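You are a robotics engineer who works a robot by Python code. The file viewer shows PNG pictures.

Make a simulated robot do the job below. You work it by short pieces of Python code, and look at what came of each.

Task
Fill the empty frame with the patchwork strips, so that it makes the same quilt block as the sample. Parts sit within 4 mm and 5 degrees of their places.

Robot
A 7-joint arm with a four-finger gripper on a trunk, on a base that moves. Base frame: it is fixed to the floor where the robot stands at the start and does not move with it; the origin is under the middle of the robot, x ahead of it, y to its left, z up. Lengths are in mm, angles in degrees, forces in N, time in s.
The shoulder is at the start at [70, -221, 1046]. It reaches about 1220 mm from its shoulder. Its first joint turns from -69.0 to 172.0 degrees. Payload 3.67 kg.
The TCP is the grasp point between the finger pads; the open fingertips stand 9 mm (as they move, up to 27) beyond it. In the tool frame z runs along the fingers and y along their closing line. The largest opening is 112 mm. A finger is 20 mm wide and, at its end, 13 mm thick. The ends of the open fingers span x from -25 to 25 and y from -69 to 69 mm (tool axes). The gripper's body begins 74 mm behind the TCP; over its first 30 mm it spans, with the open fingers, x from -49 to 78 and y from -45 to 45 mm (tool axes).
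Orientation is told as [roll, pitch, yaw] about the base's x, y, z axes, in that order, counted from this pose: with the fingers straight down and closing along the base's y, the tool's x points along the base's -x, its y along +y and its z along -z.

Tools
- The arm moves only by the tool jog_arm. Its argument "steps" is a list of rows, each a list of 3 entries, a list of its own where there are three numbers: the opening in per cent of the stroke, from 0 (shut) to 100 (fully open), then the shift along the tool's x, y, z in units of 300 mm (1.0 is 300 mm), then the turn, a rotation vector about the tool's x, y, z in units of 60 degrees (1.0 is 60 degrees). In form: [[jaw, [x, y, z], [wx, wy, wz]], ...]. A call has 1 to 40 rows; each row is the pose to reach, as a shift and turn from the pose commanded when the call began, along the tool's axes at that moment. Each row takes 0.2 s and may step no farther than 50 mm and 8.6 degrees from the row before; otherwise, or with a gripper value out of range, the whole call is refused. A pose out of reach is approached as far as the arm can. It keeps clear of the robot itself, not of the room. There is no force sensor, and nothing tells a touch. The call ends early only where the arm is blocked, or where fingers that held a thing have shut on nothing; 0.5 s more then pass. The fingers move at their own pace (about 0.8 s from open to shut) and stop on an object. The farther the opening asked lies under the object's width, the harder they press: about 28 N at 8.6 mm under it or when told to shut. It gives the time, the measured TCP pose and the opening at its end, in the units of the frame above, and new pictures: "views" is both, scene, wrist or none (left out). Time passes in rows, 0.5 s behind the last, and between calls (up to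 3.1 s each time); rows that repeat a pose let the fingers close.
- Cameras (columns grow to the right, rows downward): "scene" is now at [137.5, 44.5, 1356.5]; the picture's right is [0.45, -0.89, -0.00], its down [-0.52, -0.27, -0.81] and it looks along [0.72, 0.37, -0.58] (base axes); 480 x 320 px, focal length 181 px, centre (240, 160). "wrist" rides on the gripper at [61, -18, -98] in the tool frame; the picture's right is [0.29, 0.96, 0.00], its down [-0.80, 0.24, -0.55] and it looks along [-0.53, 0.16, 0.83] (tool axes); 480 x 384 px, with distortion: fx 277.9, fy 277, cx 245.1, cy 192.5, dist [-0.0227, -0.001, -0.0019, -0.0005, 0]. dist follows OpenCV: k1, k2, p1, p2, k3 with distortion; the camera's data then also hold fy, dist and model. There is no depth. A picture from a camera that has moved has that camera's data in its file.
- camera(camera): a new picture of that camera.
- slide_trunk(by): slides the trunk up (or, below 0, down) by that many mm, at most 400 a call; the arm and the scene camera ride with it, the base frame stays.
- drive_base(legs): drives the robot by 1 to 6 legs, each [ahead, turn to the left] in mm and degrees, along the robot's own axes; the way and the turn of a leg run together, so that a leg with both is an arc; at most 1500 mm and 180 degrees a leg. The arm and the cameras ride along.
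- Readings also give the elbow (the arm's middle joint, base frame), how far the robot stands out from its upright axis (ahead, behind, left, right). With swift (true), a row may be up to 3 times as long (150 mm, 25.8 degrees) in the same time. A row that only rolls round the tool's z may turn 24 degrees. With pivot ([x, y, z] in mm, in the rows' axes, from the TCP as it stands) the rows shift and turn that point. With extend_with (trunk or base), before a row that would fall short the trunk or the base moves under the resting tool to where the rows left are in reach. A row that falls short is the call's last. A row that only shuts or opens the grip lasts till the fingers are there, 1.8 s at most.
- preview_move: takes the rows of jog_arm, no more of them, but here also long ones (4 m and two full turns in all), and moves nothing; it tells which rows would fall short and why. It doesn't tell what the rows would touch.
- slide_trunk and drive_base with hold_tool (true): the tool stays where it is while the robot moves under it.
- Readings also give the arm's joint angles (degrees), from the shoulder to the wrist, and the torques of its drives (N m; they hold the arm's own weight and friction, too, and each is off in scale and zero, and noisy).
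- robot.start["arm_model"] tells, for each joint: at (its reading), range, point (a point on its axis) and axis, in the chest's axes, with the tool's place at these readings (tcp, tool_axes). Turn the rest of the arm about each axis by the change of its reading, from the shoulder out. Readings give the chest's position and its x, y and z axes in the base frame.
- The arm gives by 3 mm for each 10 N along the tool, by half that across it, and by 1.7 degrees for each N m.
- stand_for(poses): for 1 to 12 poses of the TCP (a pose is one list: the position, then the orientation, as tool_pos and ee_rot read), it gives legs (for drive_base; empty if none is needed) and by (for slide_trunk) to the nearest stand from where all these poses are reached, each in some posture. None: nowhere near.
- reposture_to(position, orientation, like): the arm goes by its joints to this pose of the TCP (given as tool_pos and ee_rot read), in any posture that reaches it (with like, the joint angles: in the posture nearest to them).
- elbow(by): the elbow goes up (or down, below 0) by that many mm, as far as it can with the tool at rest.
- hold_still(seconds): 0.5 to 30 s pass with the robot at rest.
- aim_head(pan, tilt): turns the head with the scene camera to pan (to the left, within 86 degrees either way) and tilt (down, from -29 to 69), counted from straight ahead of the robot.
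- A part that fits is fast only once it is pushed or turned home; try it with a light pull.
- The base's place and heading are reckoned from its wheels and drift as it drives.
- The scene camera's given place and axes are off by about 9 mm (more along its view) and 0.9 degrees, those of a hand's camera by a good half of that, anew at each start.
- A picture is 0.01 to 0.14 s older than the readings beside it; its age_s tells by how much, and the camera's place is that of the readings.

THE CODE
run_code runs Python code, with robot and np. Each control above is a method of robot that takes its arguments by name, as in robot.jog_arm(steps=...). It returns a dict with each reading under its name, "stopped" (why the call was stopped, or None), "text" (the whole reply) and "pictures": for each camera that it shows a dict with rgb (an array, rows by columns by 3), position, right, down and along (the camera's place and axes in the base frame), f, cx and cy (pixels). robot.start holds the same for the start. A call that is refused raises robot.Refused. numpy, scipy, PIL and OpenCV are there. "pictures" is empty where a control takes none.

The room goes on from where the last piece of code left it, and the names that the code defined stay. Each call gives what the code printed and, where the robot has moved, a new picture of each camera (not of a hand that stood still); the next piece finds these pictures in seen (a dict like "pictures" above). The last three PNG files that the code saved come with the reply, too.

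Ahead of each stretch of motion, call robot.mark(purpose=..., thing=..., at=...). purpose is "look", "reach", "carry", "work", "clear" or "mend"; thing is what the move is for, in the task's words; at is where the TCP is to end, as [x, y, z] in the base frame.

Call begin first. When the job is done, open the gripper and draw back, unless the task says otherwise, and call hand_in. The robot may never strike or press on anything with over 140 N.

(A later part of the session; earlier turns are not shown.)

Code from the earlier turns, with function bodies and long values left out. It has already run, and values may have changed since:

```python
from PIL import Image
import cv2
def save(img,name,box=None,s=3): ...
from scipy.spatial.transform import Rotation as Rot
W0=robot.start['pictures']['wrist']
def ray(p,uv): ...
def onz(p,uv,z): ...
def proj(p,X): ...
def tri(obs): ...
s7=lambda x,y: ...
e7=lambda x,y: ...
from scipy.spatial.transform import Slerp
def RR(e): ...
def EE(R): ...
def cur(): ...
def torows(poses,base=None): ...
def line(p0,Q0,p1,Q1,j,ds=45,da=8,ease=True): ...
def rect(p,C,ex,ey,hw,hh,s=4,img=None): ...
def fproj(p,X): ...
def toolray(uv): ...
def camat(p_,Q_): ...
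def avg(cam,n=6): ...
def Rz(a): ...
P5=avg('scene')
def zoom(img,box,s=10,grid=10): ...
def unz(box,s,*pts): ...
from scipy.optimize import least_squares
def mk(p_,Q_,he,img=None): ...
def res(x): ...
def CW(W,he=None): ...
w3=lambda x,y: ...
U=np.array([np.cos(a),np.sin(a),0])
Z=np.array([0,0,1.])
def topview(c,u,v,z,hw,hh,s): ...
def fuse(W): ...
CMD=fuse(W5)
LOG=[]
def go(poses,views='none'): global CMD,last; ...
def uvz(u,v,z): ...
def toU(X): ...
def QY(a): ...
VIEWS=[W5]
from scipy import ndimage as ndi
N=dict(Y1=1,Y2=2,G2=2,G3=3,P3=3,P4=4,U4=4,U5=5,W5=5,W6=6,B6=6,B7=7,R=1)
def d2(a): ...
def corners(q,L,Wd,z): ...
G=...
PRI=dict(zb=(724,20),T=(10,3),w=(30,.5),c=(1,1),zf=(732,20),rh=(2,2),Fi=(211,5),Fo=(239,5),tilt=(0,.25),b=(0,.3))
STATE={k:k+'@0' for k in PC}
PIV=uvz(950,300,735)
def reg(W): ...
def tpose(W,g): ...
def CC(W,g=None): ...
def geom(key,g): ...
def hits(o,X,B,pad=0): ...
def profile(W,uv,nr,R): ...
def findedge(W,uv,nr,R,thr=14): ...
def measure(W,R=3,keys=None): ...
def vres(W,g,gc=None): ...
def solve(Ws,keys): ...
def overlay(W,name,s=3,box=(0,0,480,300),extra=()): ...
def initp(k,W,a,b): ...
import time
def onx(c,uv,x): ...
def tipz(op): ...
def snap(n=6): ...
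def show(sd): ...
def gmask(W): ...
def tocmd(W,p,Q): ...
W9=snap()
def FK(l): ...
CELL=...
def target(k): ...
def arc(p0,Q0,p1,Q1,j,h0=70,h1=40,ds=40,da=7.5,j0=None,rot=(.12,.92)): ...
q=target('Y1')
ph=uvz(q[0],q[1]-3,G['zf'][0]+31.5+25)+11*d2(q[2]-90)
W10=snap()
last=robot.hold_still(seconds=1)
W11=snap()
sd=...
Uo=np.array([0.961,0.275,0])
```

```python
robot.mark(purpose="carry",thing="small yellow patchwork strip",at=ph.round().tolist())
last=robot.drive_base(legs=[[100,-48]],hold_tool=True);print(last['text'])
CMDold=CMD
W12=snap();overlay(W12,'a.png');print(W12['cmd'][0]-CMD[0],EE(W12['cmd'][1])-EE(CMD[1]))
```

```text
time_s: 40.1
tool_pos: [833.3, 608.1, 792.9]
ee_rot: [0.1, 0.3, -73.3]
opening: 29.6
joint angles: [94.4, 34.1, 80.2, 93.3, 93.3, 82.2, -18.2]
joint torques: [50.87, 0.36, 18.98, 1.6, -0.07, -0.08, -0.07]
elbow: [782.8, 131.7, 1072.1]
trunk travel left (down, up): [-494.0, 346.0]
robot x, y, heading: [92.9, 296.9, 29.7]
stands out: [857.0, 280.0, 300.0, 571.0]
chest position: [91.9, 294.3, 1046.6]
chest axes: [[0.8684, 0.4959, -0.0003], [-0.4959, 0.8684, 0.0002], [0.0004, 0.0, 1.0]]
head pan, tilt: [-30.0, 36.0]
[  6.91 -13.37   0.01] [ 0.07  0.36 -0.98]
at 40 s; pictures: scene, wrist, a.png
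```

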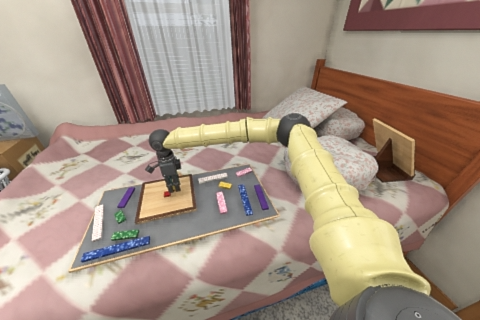

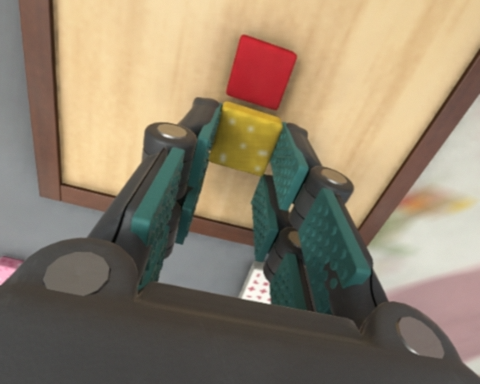

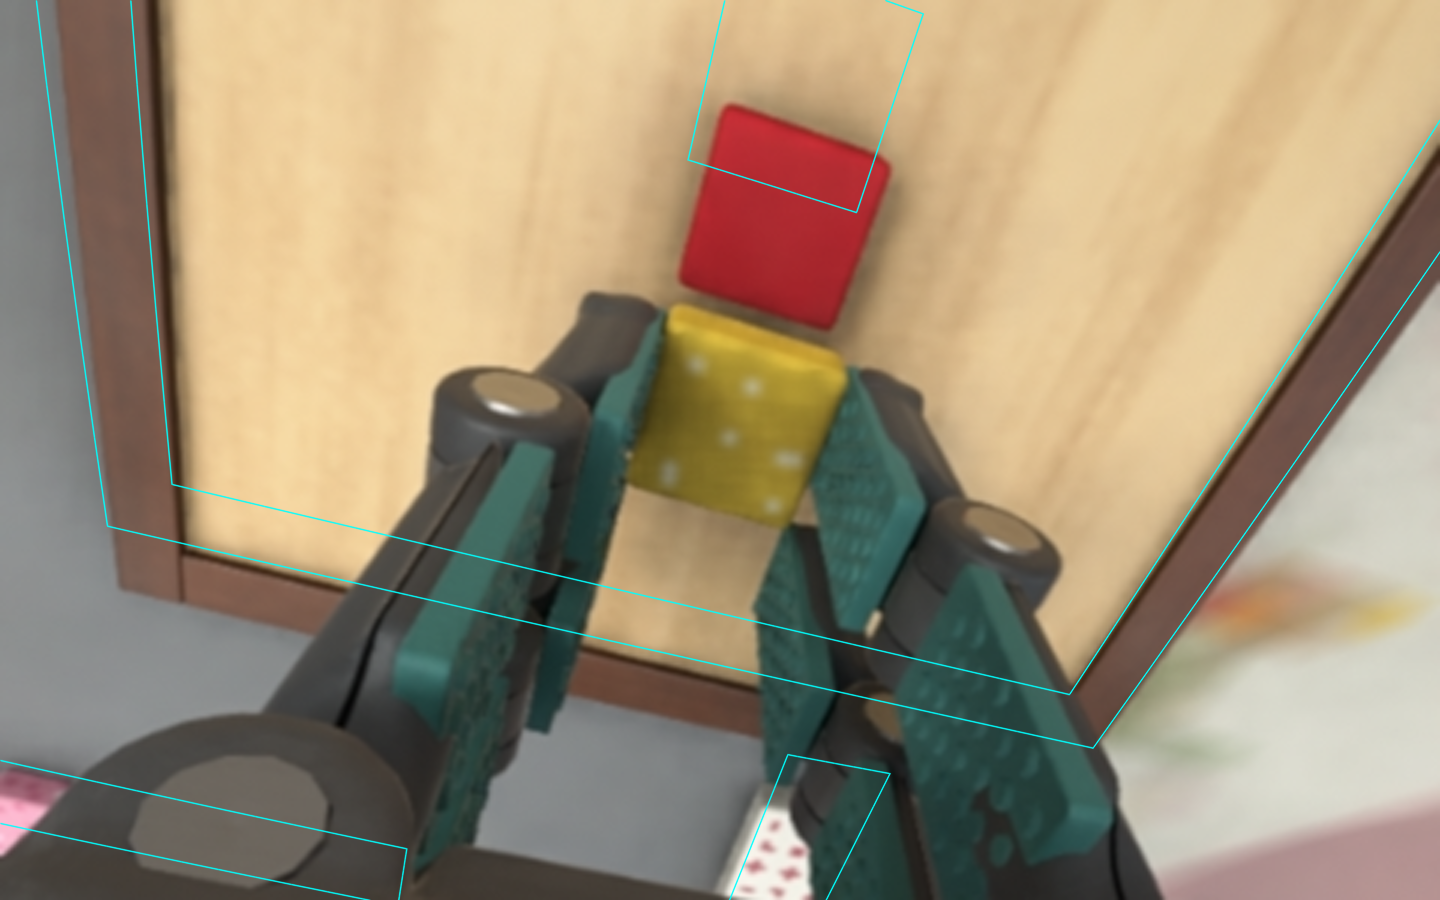

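```python
raw=W12['cmd'];pts=np.array([w3(724,100),w3(894,161),w3(831,333),w3(677,284),w3(119,587)])
def f(x):
    c=mk(raw[0]+np.r_[x[:2],0],Rz(x[2])@raw[1],G['he']);R_=geom('R',G);return (fproj(c,[R_[2],R_[1],R_[0],R_[3],geom('Fo',G)[3]])-pts).ravel()
x=least_squares(f,np.zeros(3)).x;print(x,f(x))
W12['cmd']=(raw[0]+np.r_[x[:2],0],Rz(x[2])@raw[1])
for R in(4,2): measure(W12,R);solve([W12],[W12['id']])
pt,Qt=tpose(W12,G);print(toU(pt),EE(Qt))
OR=Rz(EE(Qt)[2]-EE(raw[1])[2]);OT=pt-OR@raw[0];OT[2]=0
fuse0=fuse
def fuse(W): p,Q=fuse0(W);return OR@p+OT,OR@Q
def cur(): return OR@np.array(last['tool_pos'],float)+OT,OR@RR(last['ee_rot'])
def mark(purpose,thing,p): robot.mark(purpose=purpose,thing=thing,at=(OR.T@(np.array(p)-OT)).round().tolist())
W12['cmd']=fuse(W12);G[W12['id']]=np.zeros(6);G['odo']=np.zeros(3);PRI['odo']=(0,np.array([1,1,.3]));NOLD=len(VIEWS)-1
def tpose(W,g):
    x=g[W['id']];p,Q=W['cmd'];o=g['odo'] if int(W['id'][1:])>=NOLD else np.zeros(3)
    Tl=Rot.from_rotvec([*g['tilt'],o[2]],degrees=True).as_matrix()
    return PIV+Tl@(p+x[:3]-PIV)+[o[0],o[1],0],Tl@Rot.from_rotvec(x[3:],degrees=True).as_matrix()@Q
for R in(3,2): measure(W12,R);solve([W12],[W12['id']])
CMD=tpose(W12,G);W12['cmd0']=CMD
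def go(poses,views='none'):
    global last,CMD
    last=robot.jog_arm(steps=torows(poses,CMD),views=views)
    if last['stopped'] or 'short' in last['text']:
        print('!!',last['text']);CMD=cur();raise RuntimeError('stopped')
    CMD=(np.array(poses[-1][0],float),poses[-1][1]);LOG.append((CMD,last));p,Q=cur();l=last
    print('t',l['time_s'],'cmd',toU(CMD[0]),EE(CMD[1]),'err',toU(p-CMD[0]),EE(Q)-EE(CMD[1]),'op',l['opening'],'\n   q',l['joint angles'],'tq',l['joint torques'],'elb',l['elbow'],'lean',l['chest axes'][2][:2],'give',round(-(np.array(l['chest position'])+np.array(l['chest axes']).T@FK(l)-l['tool_pos'])[2],1))
# held piece: h=(x,y,ztop,yaw,rx,ry) in the tool frame; long axis along tool x at yaw 0
def hbox(k,h):
    L=N[k]*30-G['c'][0];Wd=30-G['c'][0];T=G['T'][0]
    B=np.array([[L/2,Wd/2,0],[L/2,-Wd/2,0],[-L/2,-Wd/2,0],[-L/2,Wd/2,0]]);B=np.vstack([B,B+[0,0,T]])
    return h[:3]+B@hrot(h).T
def hrot(h): return Rot.from_rotvec([h[4],h[5],0],degrees=True).as_matrix()@Rz(h[3])
def fithand(W,k,h0,sd0,Rs=(5,3,2),name=None,thr=10):
    c=mk(np.zeros(3),np.eye(3),G['he']);o=c['position'];h=np.array(h0,float)
    for R in Rs:
        B=hbox(k,h);obs=[]
        for i in range(4):
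            j=(i+1)%4;m=(B[i]+B[j])/2;vis=(o-m)@(m-B[:4].mean(0))>0;L=np.linalg.norm(B[j]-B[i]);t=np.linspace(2.5/L,1-2.5/L,max(10,int(L/3)))
            for lv in((0,4) if vis else(0,)):
                X=B[i+lv]+t[:,None]*(B[j+lv]-B[i+lv]);uv=fproj(c,X);tg=fproj(c,X+(B[j]-B[i])/L)-uv;tg/=np.linalg.norm(tg,axis=1)[:,None];nr=np.c_[-tg[:,1],tg[:,0]]
                ui=np.clip(uv.round().astype(int),0,[479,383]);ok=(uv[:,0]>5)&(uv[:,0]<474)&(uv[:,1]>5)&~W['mask'][ui[:,1],ui[:,0]]
                if vis and lv==0: ok&=np.abs(((fproj(c,X+[0,0,10])-uv)*nr).sum(1))>4
                if ok.sum()<2: continue
                m_,ok2,sg=findedge(W,uv[ok],nr[ok],min(R,3) if vis else R,thr)
                if ok2.sum()>1: obs.append((i+lv,j+lv,t[ok][ok2],m_[ok2],nr[ok][ok2],sg[ok2]))
        def f(h):
            B=hbox(k,h);r=np.concatenate([((m-fproj(c,B[i]+t[:,None]*(B[j]-B[i])))*nr).sum(1)+G['b'][0]*sg for i,j,t,m,nr,sg in obs])/.6
            return np.r_[np.sign(r)*np.sqrt(np.log1p(r*r)),(h-h0)/sd0]
        s=least_squares(f,h);h=s.x
    print('held',h,'+-',np.sqrt(np.diag(np.linalg.inv(s.jac.T@s.jac))))
    W['hobs']=obs
    return h
def hworld(W,k,h): p,Q=tpose(W,G);return p+hbox(k,h)@Q.T
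H=fithand(W9,'Y1',np.array([11,0,21.6,0,0,0]),np.array([3,.5,1,1,.5,2]))
H=fithand(W12,'Y1',H,np.array([3,.5,1,1,.5,2]))
print(toU(hworld(W9,'Y1',H)))
B=hworld(W12,'Y1',H);overlay(W12,'a.png',6,(160,20,340,200),[B,B[4:]])
```

```text
[-8.11 18.11  1.29] [-0.1   0.48  0.3   0.27  0.32 -0.47 -0.33 -0.51 -0.26  0.31]
[978.94 340.22 792.28] [  0.09   0.28 -71.99]
held [10.52 -0.   21.81  0.51 -0.05 -0.39] +- [0.18 0.5  0.52 0.44 0.49 0.65]
held [10.65 -0.   21.52  0.56 -0.08 -1.  ] +- [0.18 0.5  0.52 0.44 0.49 0.65]
[[938.75   0.56 733.93]
 [938.14 -28.38 734.06]
 [967.08 -28.99 734.69]
 [967.68  -0.04 734.56]
 [938.96   0.51 724.08]
 [938.35 -28.43 724.21]
 [967.29 -29.04 724.84]
 [967.9   -0.09 724.7 ]]
at 40 s; pictures: a.png
```

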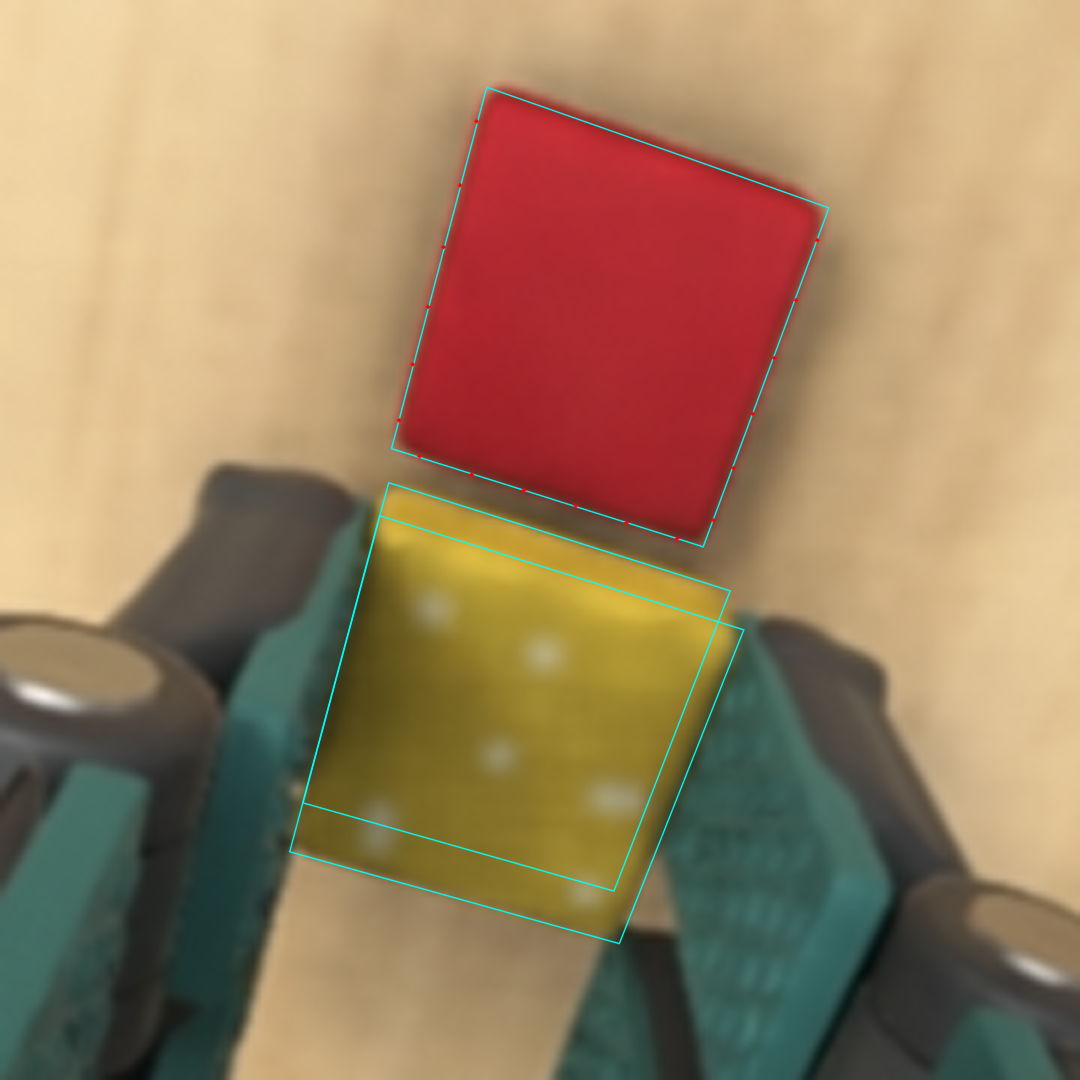

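```python
def placepose(q,H,ang,dz=0,off=(0,0)):
    Q=QY(q[2]+ang)@hrot(H).T;return uvz(q[0]+off[0],q[1]+off[1],G['zf'][0]+G['T'][0]+dz)-Q@H[:3],Q
def handmask(W,k,H):
    c=mk(np.zeros(3),np.eye(3),G['he']);B=hbox(k,H);B[:,0]=np.minimum(B[:,0],85);m=np.zeros((384,480),np.uint8)
    cv2.fillConvexPoly(m,cv2.convexHull(fproj(c,B).round().astype(np.int32)),1);W['mask']=gmask(W)|ndi.binary_dilation(m>0,iterations=4)
def locate(W,extra=(),Rs=(5,3,2)):
    for R in Rs: measure(W,R);sd=solve([W],[W['id']]+list(extra))
    p,Q=tpose(W,G);print('pose',toU(p),EE(Q),'vs cmd',toU(p-W['cmd0'][0]),EE(Q)-EE(W['cmd0'][1]),'sd',sd[W['id']])
def held_err(W,k,H,q=None):
    B=toU(hworld(W,k,H));q=target(k) if q is None else q;d=B[0]-B[3]
    print(k,'off target',B[4:,:2].mean(0)-q[:2],'ang',round((np.degrees(np.arctan2(d[1],d[0]))-q[2]+45)%90-45,2),'above floor',B[4:,2]-G['zf'][0])
H[4:]=[0,-.3];H[3]=.3
p,Q=tocmd(W12,*placepose(target('Y1'),H,-90,3,(0,-1.5)))
mark('carry','small yellow patchwork strip',p-3*Z)
go([(p+Z*14,Q,21),(p+Z*5,Q,21),(p,Q,21)]);W=snap();handmask(W,'Y1',H);locate(W);held_err(W,'Y1',H)
B=hworld(W,'Y1',H);overlay(W,'a.png',3,extra=[B])
```

```text
t 41.7 cmd [978.54 336.46 770.22] [  0.     0.3  -72.02] err [-1.03 -0.15  1.18] [0.1  0.   0.02] op 29.6 
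   q [93.4, 34.5, 79.3, 93.6, 92.3, 80.7, -18.2] tq [49.98, 0.11, 19.18, 1.53, 0.08, 0.03, -0.18] elb [782.1, 130.8, 1063.4] lean [0.0003, -0.0004] give -0.6
pose [977.58 335.55 771.84] [  0.17   0.37 -72.02] vs cmd [-0.95 -0.91  1.62] [0.17 0.07 0.01] sd [0.08 0.1  0.05 0.06 0.05 0.05]
Y1 off target [-0.86 -2.37] ang 0.01 above floor [4.69 4.61 4.57 4.65]
at 42 s; pictures: scene, wrist, a.png
```

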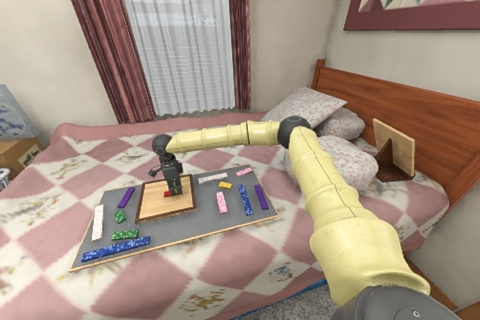

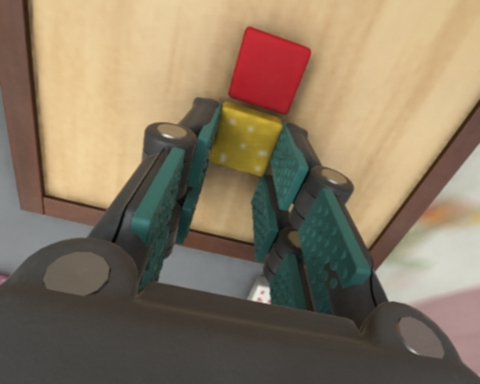

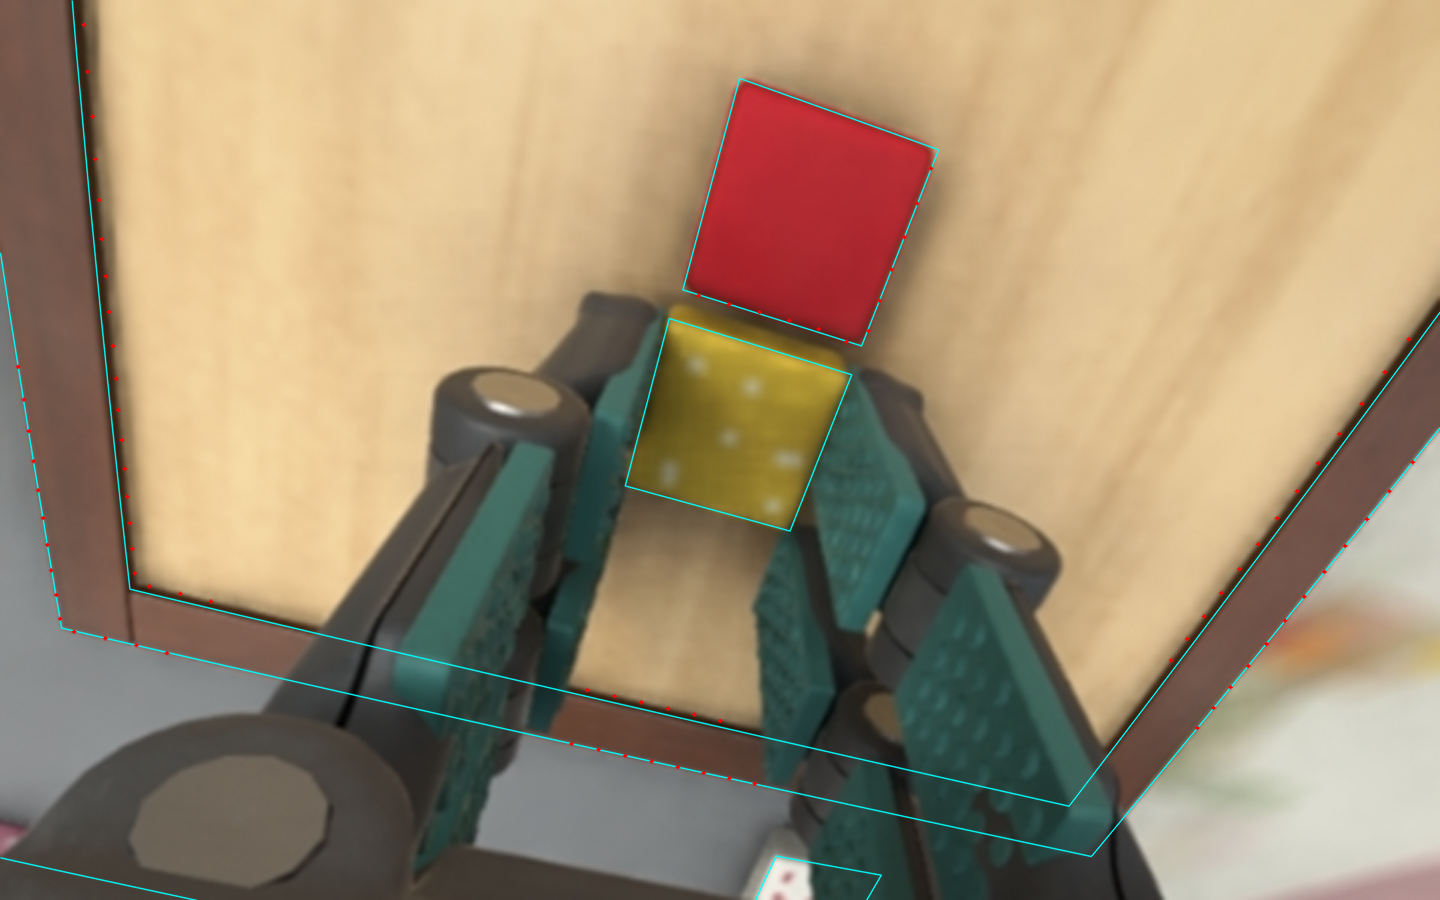

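```python
p,Q=tocmd(W,*placepose(target('Y1'),H,-90,.3,(0,.1)))
go([(p,Q,21)]);W=snap();handmask(W,'Y1',H);locate(W);held_err(W,'Y1',H)
B=hworld(W,'Y1',H);overlay(W,'a.png',6,(160,20,340,200),extra=[B])
```

```text
t 42.2 cmd [979.49 338.97 765.91] [ -0.17   0.23 -72.03] err [-1.74 -0.44  1.19] [0.17 0.07 0.03] op 29.6 
   q [93.2, 34.2, 79.1, 93.3, 92.2, 80.5, -18.2] tq [49.66, -0.99, 18.12, 1.55, 0.04, 0.05, -0.21] elb [782.2, 131.0, 1063.9] lean [0.0003, -0.0002] give -0.7
pose [978.02 337.78 767.64] [  0.04   0.33 -71.99] vs cmd [-1.47 -1.19  1.73] [0.21 0.1  0.04] sd [0.08 0.19 0.05 0.08 0.05 0.05]
Y1 off target [-0.5  -0.16] ang 0.03 above floor [0.44 0.42 0.4  0.42]
at 42 s; pictures: scene, wrist, a.png
```

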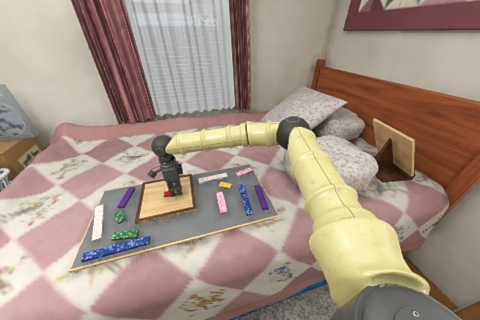

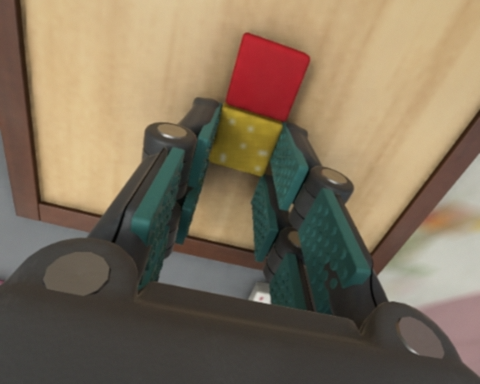

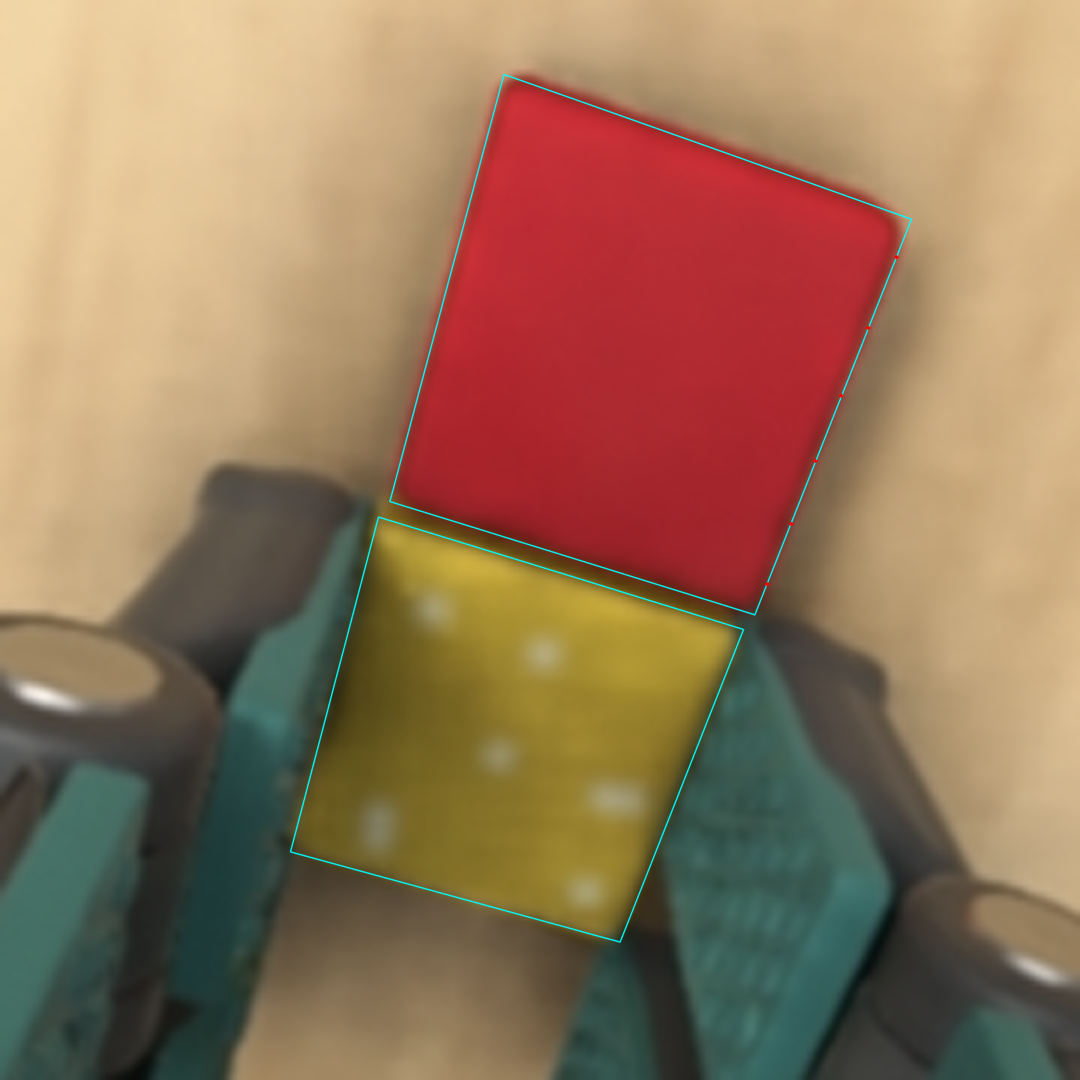

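```python
NAME=dict(Y1='small yellow',Y2='long yellow',G2='short green',G3='long green',P3='short pink',P4='long pink',U4='short purple',U5='long purple',W5='short white',W6='long white',B6='short blue',B7='long blue')
NAME={k:v+' patchwork strip' for k,v in NAME.items()}
def clearance(p,Q,op,skip=()):
    out={}
    pts=np.array([[x,s*y,tipz(op)] for x in np.linspace(-25,25,26) for y in np.linspace(op/2,op/2+13,6) for s in(-1,1)]);X=p+pts@Q.T
    for k in [v for n,v in STATE.items() if n not in skip]+['Fo']:
        B=geom(k,G);c=B.mean(0);ax=np.array([B[0]-B[3],B[1]-B[0]]);h=np.linalg.norm(ax,axis=1);d=np.abs((X-c)@(ax/h[:,None]).T)-h/2
        m=(np.linalg.norm(np.maximum(d,0),axis=1)+np.minimum(d.max(1),0)).min()
        if m<20: out[k]=round(float(m),1)
    return out
def grasppose(k,dyaw,xo,depth,width,dz=0):
    q=G[STATE[k]];Q=QY(q[2]+dyaw);return uvz(q[0],q[1],G['zb'][0]+G['T'][0]-depth+tipz(width)+dz)-xo*Q[:,0],Q
def release(k,op):
    mark('clear',NAME[k],CMD[0]+30*Z);go([(*CMD,op)]);STATE[k]=k+'@1';G[k+'@1']=target(k);W=snap();locate(W,[k+'@1'],(3,2));print(k,'placed off',G[k+'@1']-target(k));return W
Wr=release('Y1',40);overlay(Wr,'a.png',6,(160,20,340,200))
for k,a in(('Y2',(-90,13,6,59)),('G2',(-90,-13,6,59)),('G3',(-90,-13,6,89)),('P3',(-90,13,6,89))): print(k,clearance(*grasppose(k,*a),a[3]+10,[k]))
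for k in('P4','U4','U5','W5','W6','B6','B7'): print(k,clearance(*grasppose(k,0,0,4,29),39,[k]))
p,Q=grasppose('Y2',-90,13,6,59,20)
mark('reach',NAME['Y2'],p-20*Z)
go(arc(*CMD,p,Q,69,h0=80,h1=50,j0=40));W=snap();locate(W,['Y2@0'],(8,4,2));overlay(W,'b.png')
```

```text
t 42.7 cmd [979.49 338.97 765.91] [ -0.17   0.23 -72.03] err [-1.57 -0.59  0.79] [0.17 0.07 0.03] op 39.7 
   q [93.2, 34.2, 79.1, 93.3, 92.2, 80.5, -18.2] tq [50.66, -0.08, 18.97, 2.81, -0.01, 0.01, -0.07] elb [782.2, 131.0, 1063.9] lean [0.0004, -0.0003] give -1.0
pose [978.22 337.54 767.2 ] [  0.04   0.37 -71.98] vs cmd [-1.28 -1.43  1.29] [0.21 0.14 0.06] sd [0.08 0.19 0.05 0.08 0.05 0.05]
Y1 placed off [-0.56 -0.05  0.21]
Y2 {'W5@0': 0.3, 'B6@0': 13.6}
G2 {'G3@0': 16.9, 'U4@0': 7.2, 'W6@0': 11.0}
G3 {'B7@0': -13.0}
P3 {}
P4 {}
U4 {}
U5 {}
W5 {'Y2@0': 12.8}
W6 {}
B6 {}
B7 {'G3@0': 0.6}
t 45.5 cmd [977.74 102.75 772.98] [  0.     0.   -17.37] err [-2.13 -0.68 -0.18] [ 0.2   0.1  -0.03] op 68.4 
   q [94.2, 57.1, 78.4, 102.6, 90.6, 81.5, -86.2] tq [41.66, -1.3, 18.36, 2.59, 0.07, 0.13, 0.01] elb [740.7, -69.3, 1064.0] lean [0.0006, -0.0003] give 0.1
pose [976.11 102.25 773.65] [  0.2    0.08 -17.42] vs cmd [-1.64 -0.51  0.67] [ 0.2   0.08 -0.05] sd [0.14 0.18 0.15 0.1  0.09 0.08]
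at 46 s; pictures: scene, wrist, a.png, b.png
```

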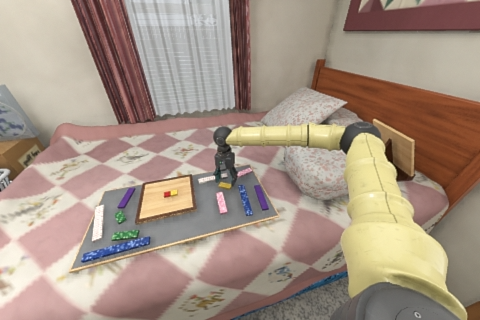

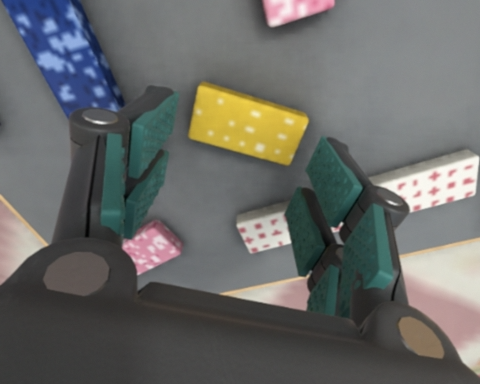

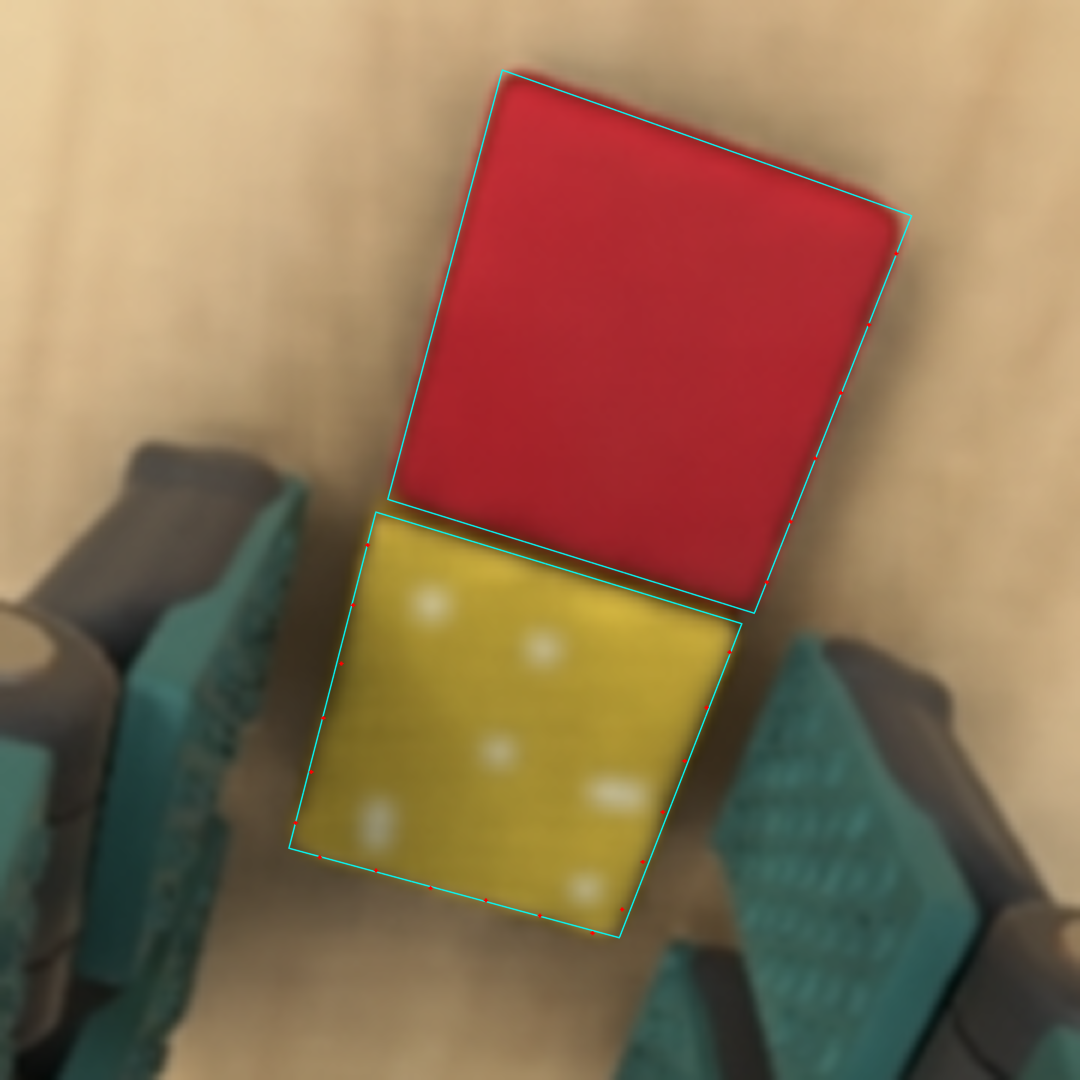

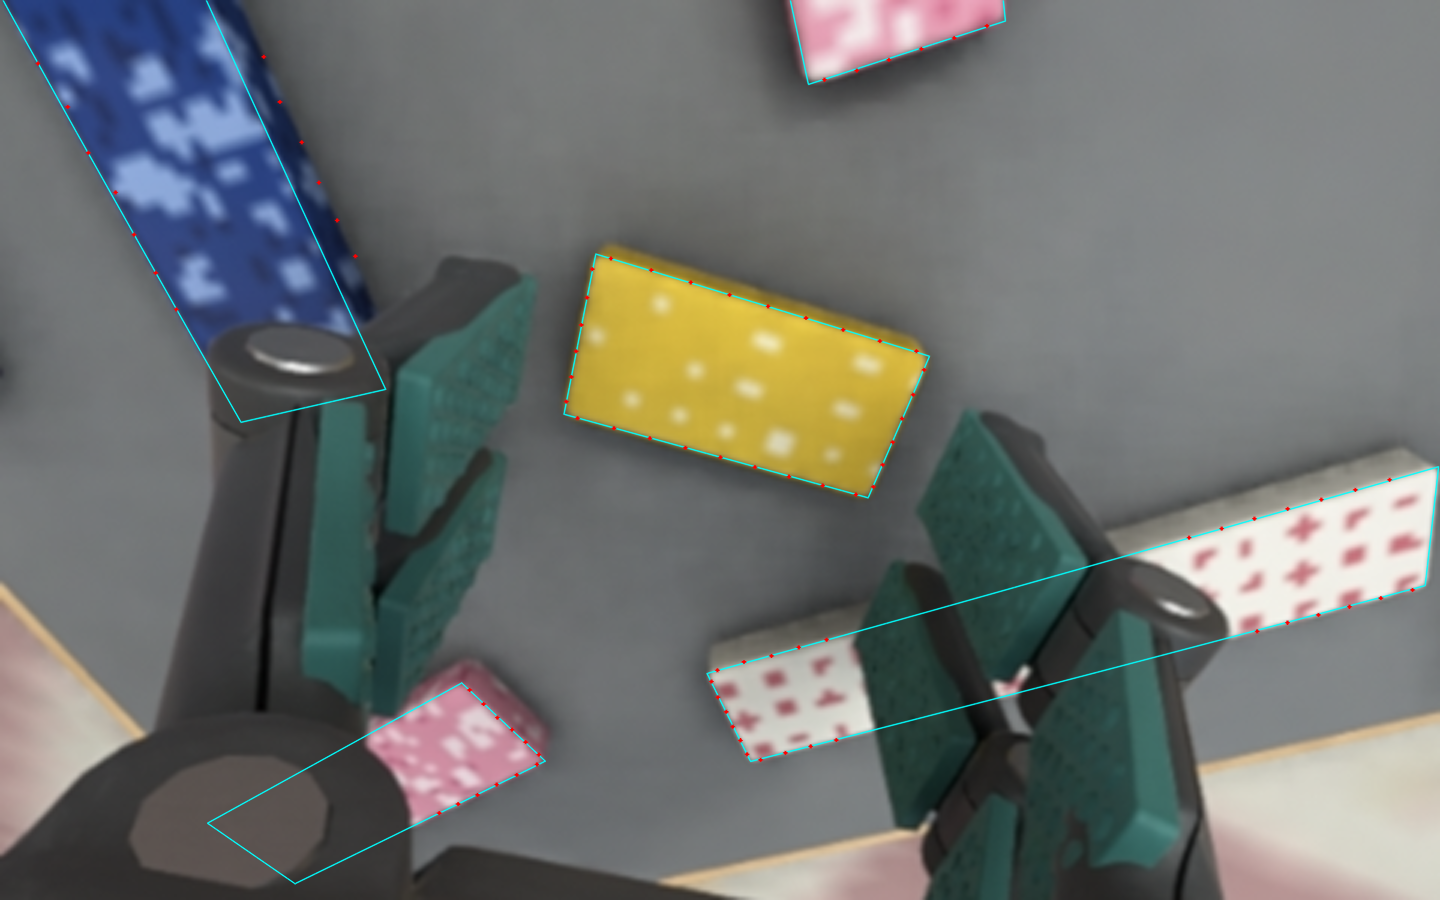

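```python
def down(p,Q,j):
    p0=CMD[0];d=p0[2]-p[2]
    return [(p+Z*d*f,Q,j) for f in((.55,.15,0) if d>8 else (0,))]
def inhand(W,k,key=None):
    p,Q=tpose(W,G);B=(geom(key or k+'@0',G)-p)@Q;e=B[0]-B[3];n=B[4]-B[0];n/=np.linalg.norm(n)
    return np.r_[B[:4].mean(0),(np.degrees(np.arctan2(e[1],e[0]))+45)%180-45,-np.degrees(n[1]),np.degrees(n[0])]
pg,Qg=grasppose('Y2',-90,11.8,7,59);print(clearance(pg,Qg,65,['Y2']))
go(down(*tocmd(W,pg,Qg),65));Wa=snap();locate(Wa,(),(3,2));print(inhand(Wa,'Y2'))
go([(*CMD,51)]);del STATE['Y2'];Wb=snap();H0=inhand(Wa,'Y2');H=fithand(Wb,'Y2',H0,np.array([3,.5,.5,1,.5,2]));handmask(Wb,'Y2',H);locate(Wb,(),(3,2))
overlay(Wb,'a.png',extra=[hworld(Wb,'Y2',H)])
```

```text
{'W5@0': 2.8, 'B6@0': 15.4}
t 46.6 cmd [978.07 103.97 751.3 ] [ -0.2   -0.08 -17.21] err [-0.15 -0.49 -0.  ] [ 0.1   0.28 -0.29] op 64.2 
   q [92.3, 56.6, 78.6, 102.0, 89.3, 80.7, -86.0] tq [42.01, -0.01, 19.53, 2.89, 0.15, 0.21, -0.01] elb [743.2, -65.5, 1054.2] lean [0.0003, -0.0005] give -0.5
pose [976.84 103.72 752.62] [ -0.19   0.09 -17.43] vs cmd [-1.23 -0.25  1.32] [ 0.01  0.16 -0.22] sd [0.06 0.11 0.15 0.08 0.1  0.07]
[11.95 -0.42 18.56 89.83 -0.19 -0.09]
t 47.4 cmd [978.07 103.97 751.3 ] [ -0.2   -0.08 -17.21] err [-1.73 -0.54  0.6 ] [ 0.1   0.28 -0.29] op 59.1 
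   q [92.4, 56.7, 78.6, 102.1, 89.4, 80.8, -86.1] tq [41.39, -0.82, 18.91, 3.9, 0.19, 0.1, -0.07] elb [743.7, -67.0, 1054.5] lean [0.0005, -0.0005] give -0.4
held [11.86 -0.42 18.55 90.1  -0.17 -1.02] +- [0.11 0.5  0.32 0.21 0.47 0.46]
pose [976.13 103.22 752.59] [ -0.22   0.15 -17.51] vs cmd [-1.93 -0.75  1.29] [-0.02  0.22 -0.3 ] sd [0.13 0.17 0.17 0.1  0.1  0.09]
at 47 s; pictures: scene, wrist, a.png
```

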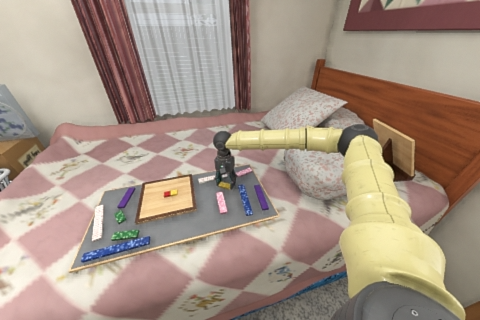

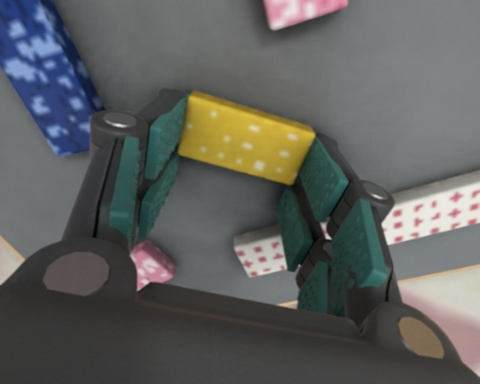

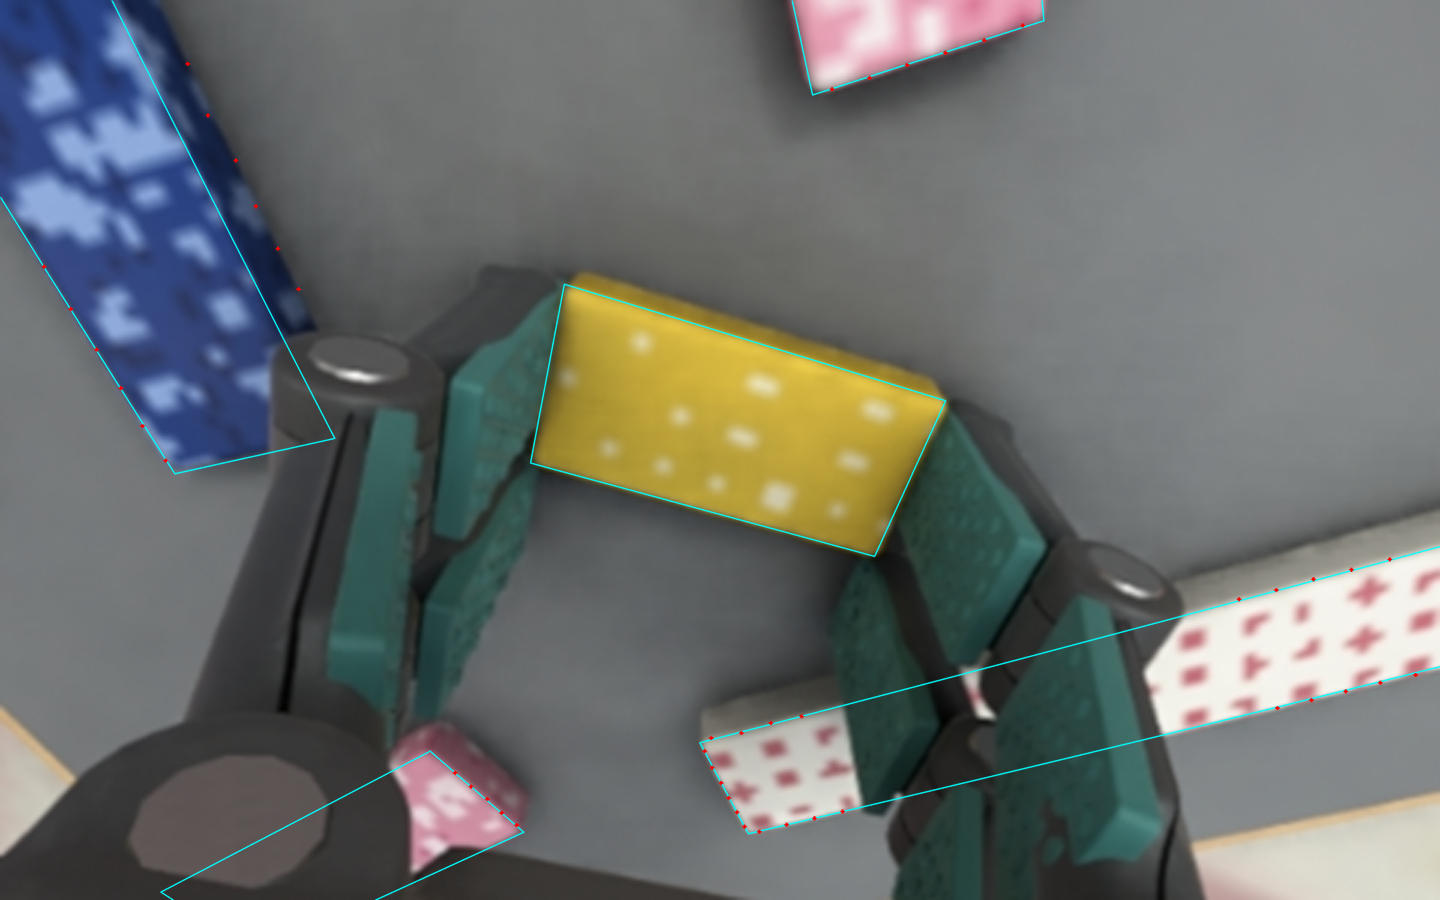

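```python
def pathclear(path,k=None,H=None,op=None):
    poses=[(CMD[0],CMD[1],path[0][2])]+list(path);out={}
    boxes={n:geom(n,G) for n in list(STATE.values())+['R']}
    F=G['F']
    for i in range(4):
        c=uvz(F[0],F[1],0)+d2(F[2]+90*i)*(G['Fi'][0]/2+7.5);q=np.r_[toU(c)[:2],F[2]+90*i]
        boxes['rim%d'%i]=np.vstack([corners(q,15,240,G['zf'][0]+G['rh'][0]),corners(q,15,240,G['zb'][0])])
    for a,b in zip(poses[:-1],poses[1:]):
        sl=Slerp([0,1],Rot.from_matrix([a[1],b[1]]));o=op or b[2]
        pts=np.array([[x,s*y,tipz(o)] for x in np.linspace(-25,25,11) for y in(o/2,o/2+6,o/2+13) for s in(-1,1)])
        if k: B=hbox(k,H)[4:];pts=np.vstack([pts]+[np.linspace(B[i],B[(i+1)%4],30) for i in range(4)])
        for t in np.linspace(.125,1,8):
            X=a[0]+(b[0]-a[0])*t+pts@sl(t).as_matrix().T
            for n,B in boxes.items():
                ax=np.array([B[0]-B[3],B[1]-B[0],B[0]-B[4]]);h=np.linalg.norm(ax,axis=1);d=np.abs((X-B.mean(0))@(ax/h[:,None]).T)-h/2
                out[n]=min(out.get(n,99),(np.linalg.norm(np.maximum(d,0),axis=1)+np.minimum(d.max(1),0)).min())
    return {n:round(float(v),1) for n,v in out.items() if v<12}
H[1]=0;H[4:]=[0,-.2]
p,Q=tocmd(Wa,*placepose(target('Y2'),H,-180,4,(3,0)));path=arc(*CMD,p,Q,51,h0=90,h1=60);pc=pathclear(path,'Y2',H,59);print(EE(Q),pc)
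assert min(pc.values())>2
mark('carry',NAME['Y2'],p-4*Z);go(path)
W=snap();handmask(W,'Y2',H);locate(W,(),(6,3,2));fithand(W,'Y2',H,np.array([3,.5,.5,1,.5,2]));held_err(W,'Y2',H);overlay(W,'a.png',extra=[hworld(W,'Y2',H)])
```

```text
[-0.11  0.07 18.  ] {'W5@0': 3.0, 'Y1@1': 5.8, 'R': 5.1}
t 50.1 cmd [1024.78  363.75  766.95] [-0.11  0.07 18.  ] err [-0.48  0.81  1.65] [ 0.01  0.23 -0.1 ] op 59.1 
   q [91.2, 29.4, 81.2, 83.6, 92.0, 82.2, -112.9] tq [53.1, 1.31, 18.94, 2.52, -0.11, 0.07, -0.09] elb [782.2, 174.3, 1056.8] lean [0.0004, -0.0002] give 0.8
pose [1024.49  363.41  768.03] [-0.19  0.26 18.07] vs cmd [-0.28 -0.34  1.09] [-0.08  0.19  0.08] sd [0.05 0.06 0.05 0.03 0.06 0.04]
Traceback (most recent call last):
  File "code38", line 23, in <module>
    W=snap();handmask(W,'Y2',H);locate(W,(),(6,3,2));fithand(W,'Y2',H,np.array([3,.5,.5,1,.5,2]));held_err(W,'Y2',H);overlay(W,'a.png',extra=[hworld(W,'Y2',H)])
                                                     ~~~~~~~^^^^^^^^^^^^^^^^^^^^^^^^^^^^^^^^^^^^^
  File "code33", line 50, in fithand
    s=least_squares(f,h);h=s.x
  File "code33", line 48, in f
    B=hbox(k,h);r=np.concatenate([((m-fproj(c,B[i]+t[:,None]*(B[j]-B[i])))*nr).sum(1)+G['b'][0]*sg for i,j,t,m,nr,sg in obs])/.6
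                  ~~~~~~~~~~~~~~^^^^^^^^^^^^^^^^^^^^^^^^^^^^^^^^^^^^^^^^^^^^^^^^^^^^^^^^^^^^^^^^^^^^^^^^^^^^^^^^^^^^^^^^^^^^^
ValueError: need at least one array to concatenate
at 50 s; pictures: scene, wrist
```

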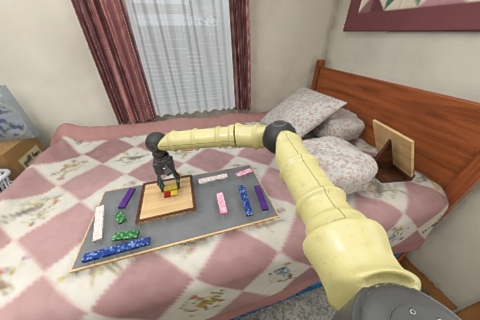

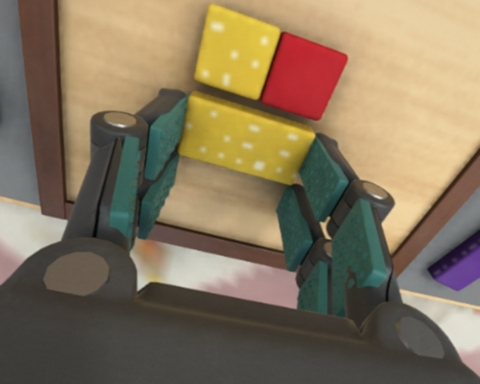

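```python
fithand0=fithand
def fithand(W,*a,**kw):
    W2=dict(W);W2['mask']=gmask(W);h=fithand0(W2,*a,**kw);W['hobs']=W2['hobs'];return h
SDH=np.array([3,.5,.5,1,.5,2])
fithand(W,'Y2',H,SDH)
t0=time.time();sd=solve(VIEWS,list(G));show(sd);print(time.time()-t0)
held_err(W,'Y2',H);overlay(W,'a.png',extra=[hworld(W,'Y2',H)])
```

```text
held [11.79  0.   18.89 90.25 -0.21 -0.98] +- [0.12 0.5  0.33 0.21 0.47 0.47]
he [ 0.93  6.28 -5.71  0.54  0.4  -0.12] [0.15 0.17 0.15 0.06 0.06 0.05]
zb [724.16] [0.33]
T [9.87] [0.14]
w [29.99] [0.02]
c [1.03] [0.05]
F [978.67 378.74  -0.31] [0.33 0.3  0.07]
zf [735.75] [0.28]
rh [2.41] [0.22]
Fi [210.31] [0.24]
Fo [239.66] [0.34]
tilt [-0.05 -0.02] [0.06 0.06]
b [0.08] [0.03]
v0 [ 0.15 -0.22 -0.3   0.05 -0.09 -0.02] [0.42 0.45 0.4  0.07 0.07 0.06]
v1 [ 0.36  0.38 -0.6   0.01  0.04 -0.04] [0.35 0.32 0.28 0.07 0.08 0.06]
v2 [ 0.26  0.13 -0.41 -0.05 -0.04 -0.05] [0.36 0.3  0.35 0.07 0.09 0.06]
v3 [ 0.16 -0.18  0.1  -0.   -0.07  0.01] [0.3  0.29 0.28 0.08 0.09 0.07]
v4 [-0.24 -0.85 -0.3  -0.04  0.13 -0.05] [0.3  0.3  0.29 0.08 0.09 0.07]
v5 [-0.48 -0.01  0.26 -0.02 -0.02  0.03] [0.3  0.31 0.2  0.08 0.07 0.07]
v6 [-0.18  0.79  0.39  0.04 -0.01  0.02] [0.3  0.31 0.2  0.08 0.07 0.07]
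v7 [ 0.11  0.07 -0.09 -0.04 -0.02 -0.02] [0.24 0.25 0.2  0.08 0.07 0.07]
odo [-0.08 -0.12  0.02] [0.33 0.34 0.07]
v8 [-0.24  0.01 -0.44  0.07 -0.01 -0.04] [0.24 0.25 0.2  0.08 0.07 0.07]
v9 [-0.25  0.53  0.11  0.03  0.02 -0.01] [0.24 0.28 0.2  0.09 0.07 0.07]
Y1@1 [977.95 348.78  -0.47] [0.32 0.31 0.26]
v10 [-0.25  0.55  0.09  0.03  0.02  0.01] [0.24 0.26 0.2  0.08 0.07 0.07]
v11 [ 0.39  0.32  0.33 -0.1   0.05 -0.  ] [0.28 0.27 0.24 0.09 0.1  0.08]
v12 [-0.26 -0.66  0.39  0.01 -0.    0.04] [0.27 0.27 0.24 0.09 0.11 0.09]
v13 [ 0.04 -0.09  0.39 -0.08 -0.01 -0.03] [0.29 0.29 0.26 0.1  0.11 0.1 ]
v14 [ 0.42 -0.78  0.06  0.05  0.01  0.11] [0.27 0.25 0.22 0.08 0.09 0.08]
6.367297649383545
Y2 off target [ 3.95 -0.24] ang 0.24 above floor [3.67 3.69 3.87 3.85]
at 50 s; pictures: a.png
```

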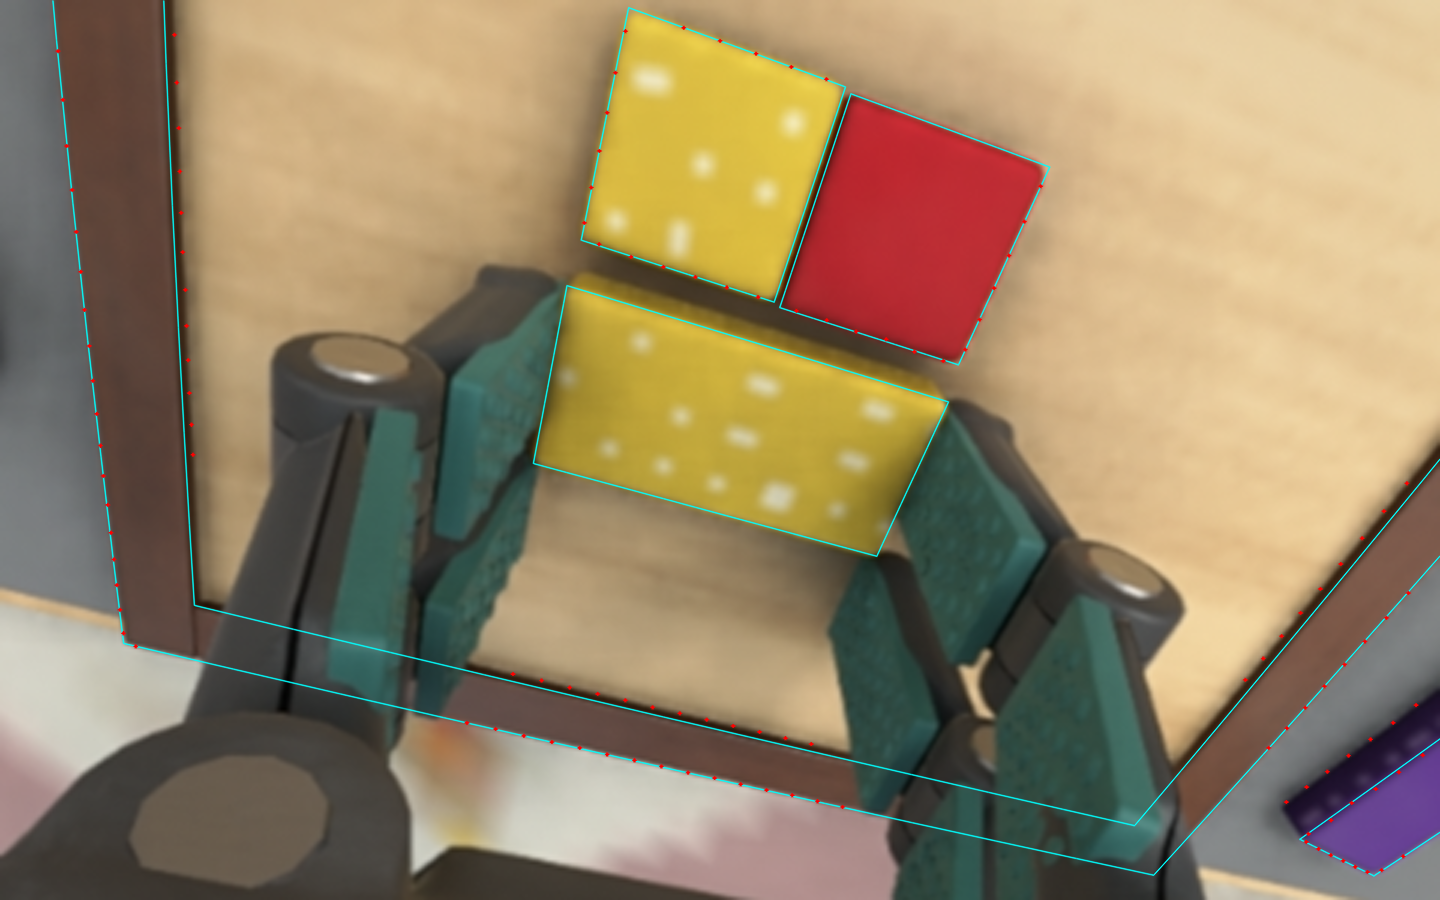

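```python
p,Q=tocmd(W,*placepose(target('Y2'),H,-180,.3,(-.3,0)))
go([(p,Q,51)]);W=snap();handmask(W,'Y2',H);locate(W);held_err(W,'Y2',H)
overlay(W,'a.png',5,(150,0,400,200),extra=[hworld(W,'Y2',H)])
```

```text
t 50.7 cmd [1020.51  363.85  763.48] [ 0.07  0.04 17.76] err [-0.24  0.87  1.32] [-0.27  0.06  0.04] op 59.1 
   q [91.1, 29.6, 81.0, 84.4, 91.8, 81.9, -112.2] tq [51.74, 0.1, 18.19, 2.86, 0.37, 0.29, -0.27] elb [781.2, 171.8, 1051.2] lean [0.0005, -0.0001] give 0.4
pose [1020.07  363.14  764.47] [-0.17  0.13 17.9 ] vs cmd [-0.44 -0.71  0.99] [-0.24  0.09  0.14] sd [0.06 0.06 0.05 0.03 0.06 0.04]
Y2 off target [-0.41 -0.51] ang 0.11 above floor [0.26 0.22 0.4  0.43]
at 51 s; pictures: scene, wrist, a.png
```

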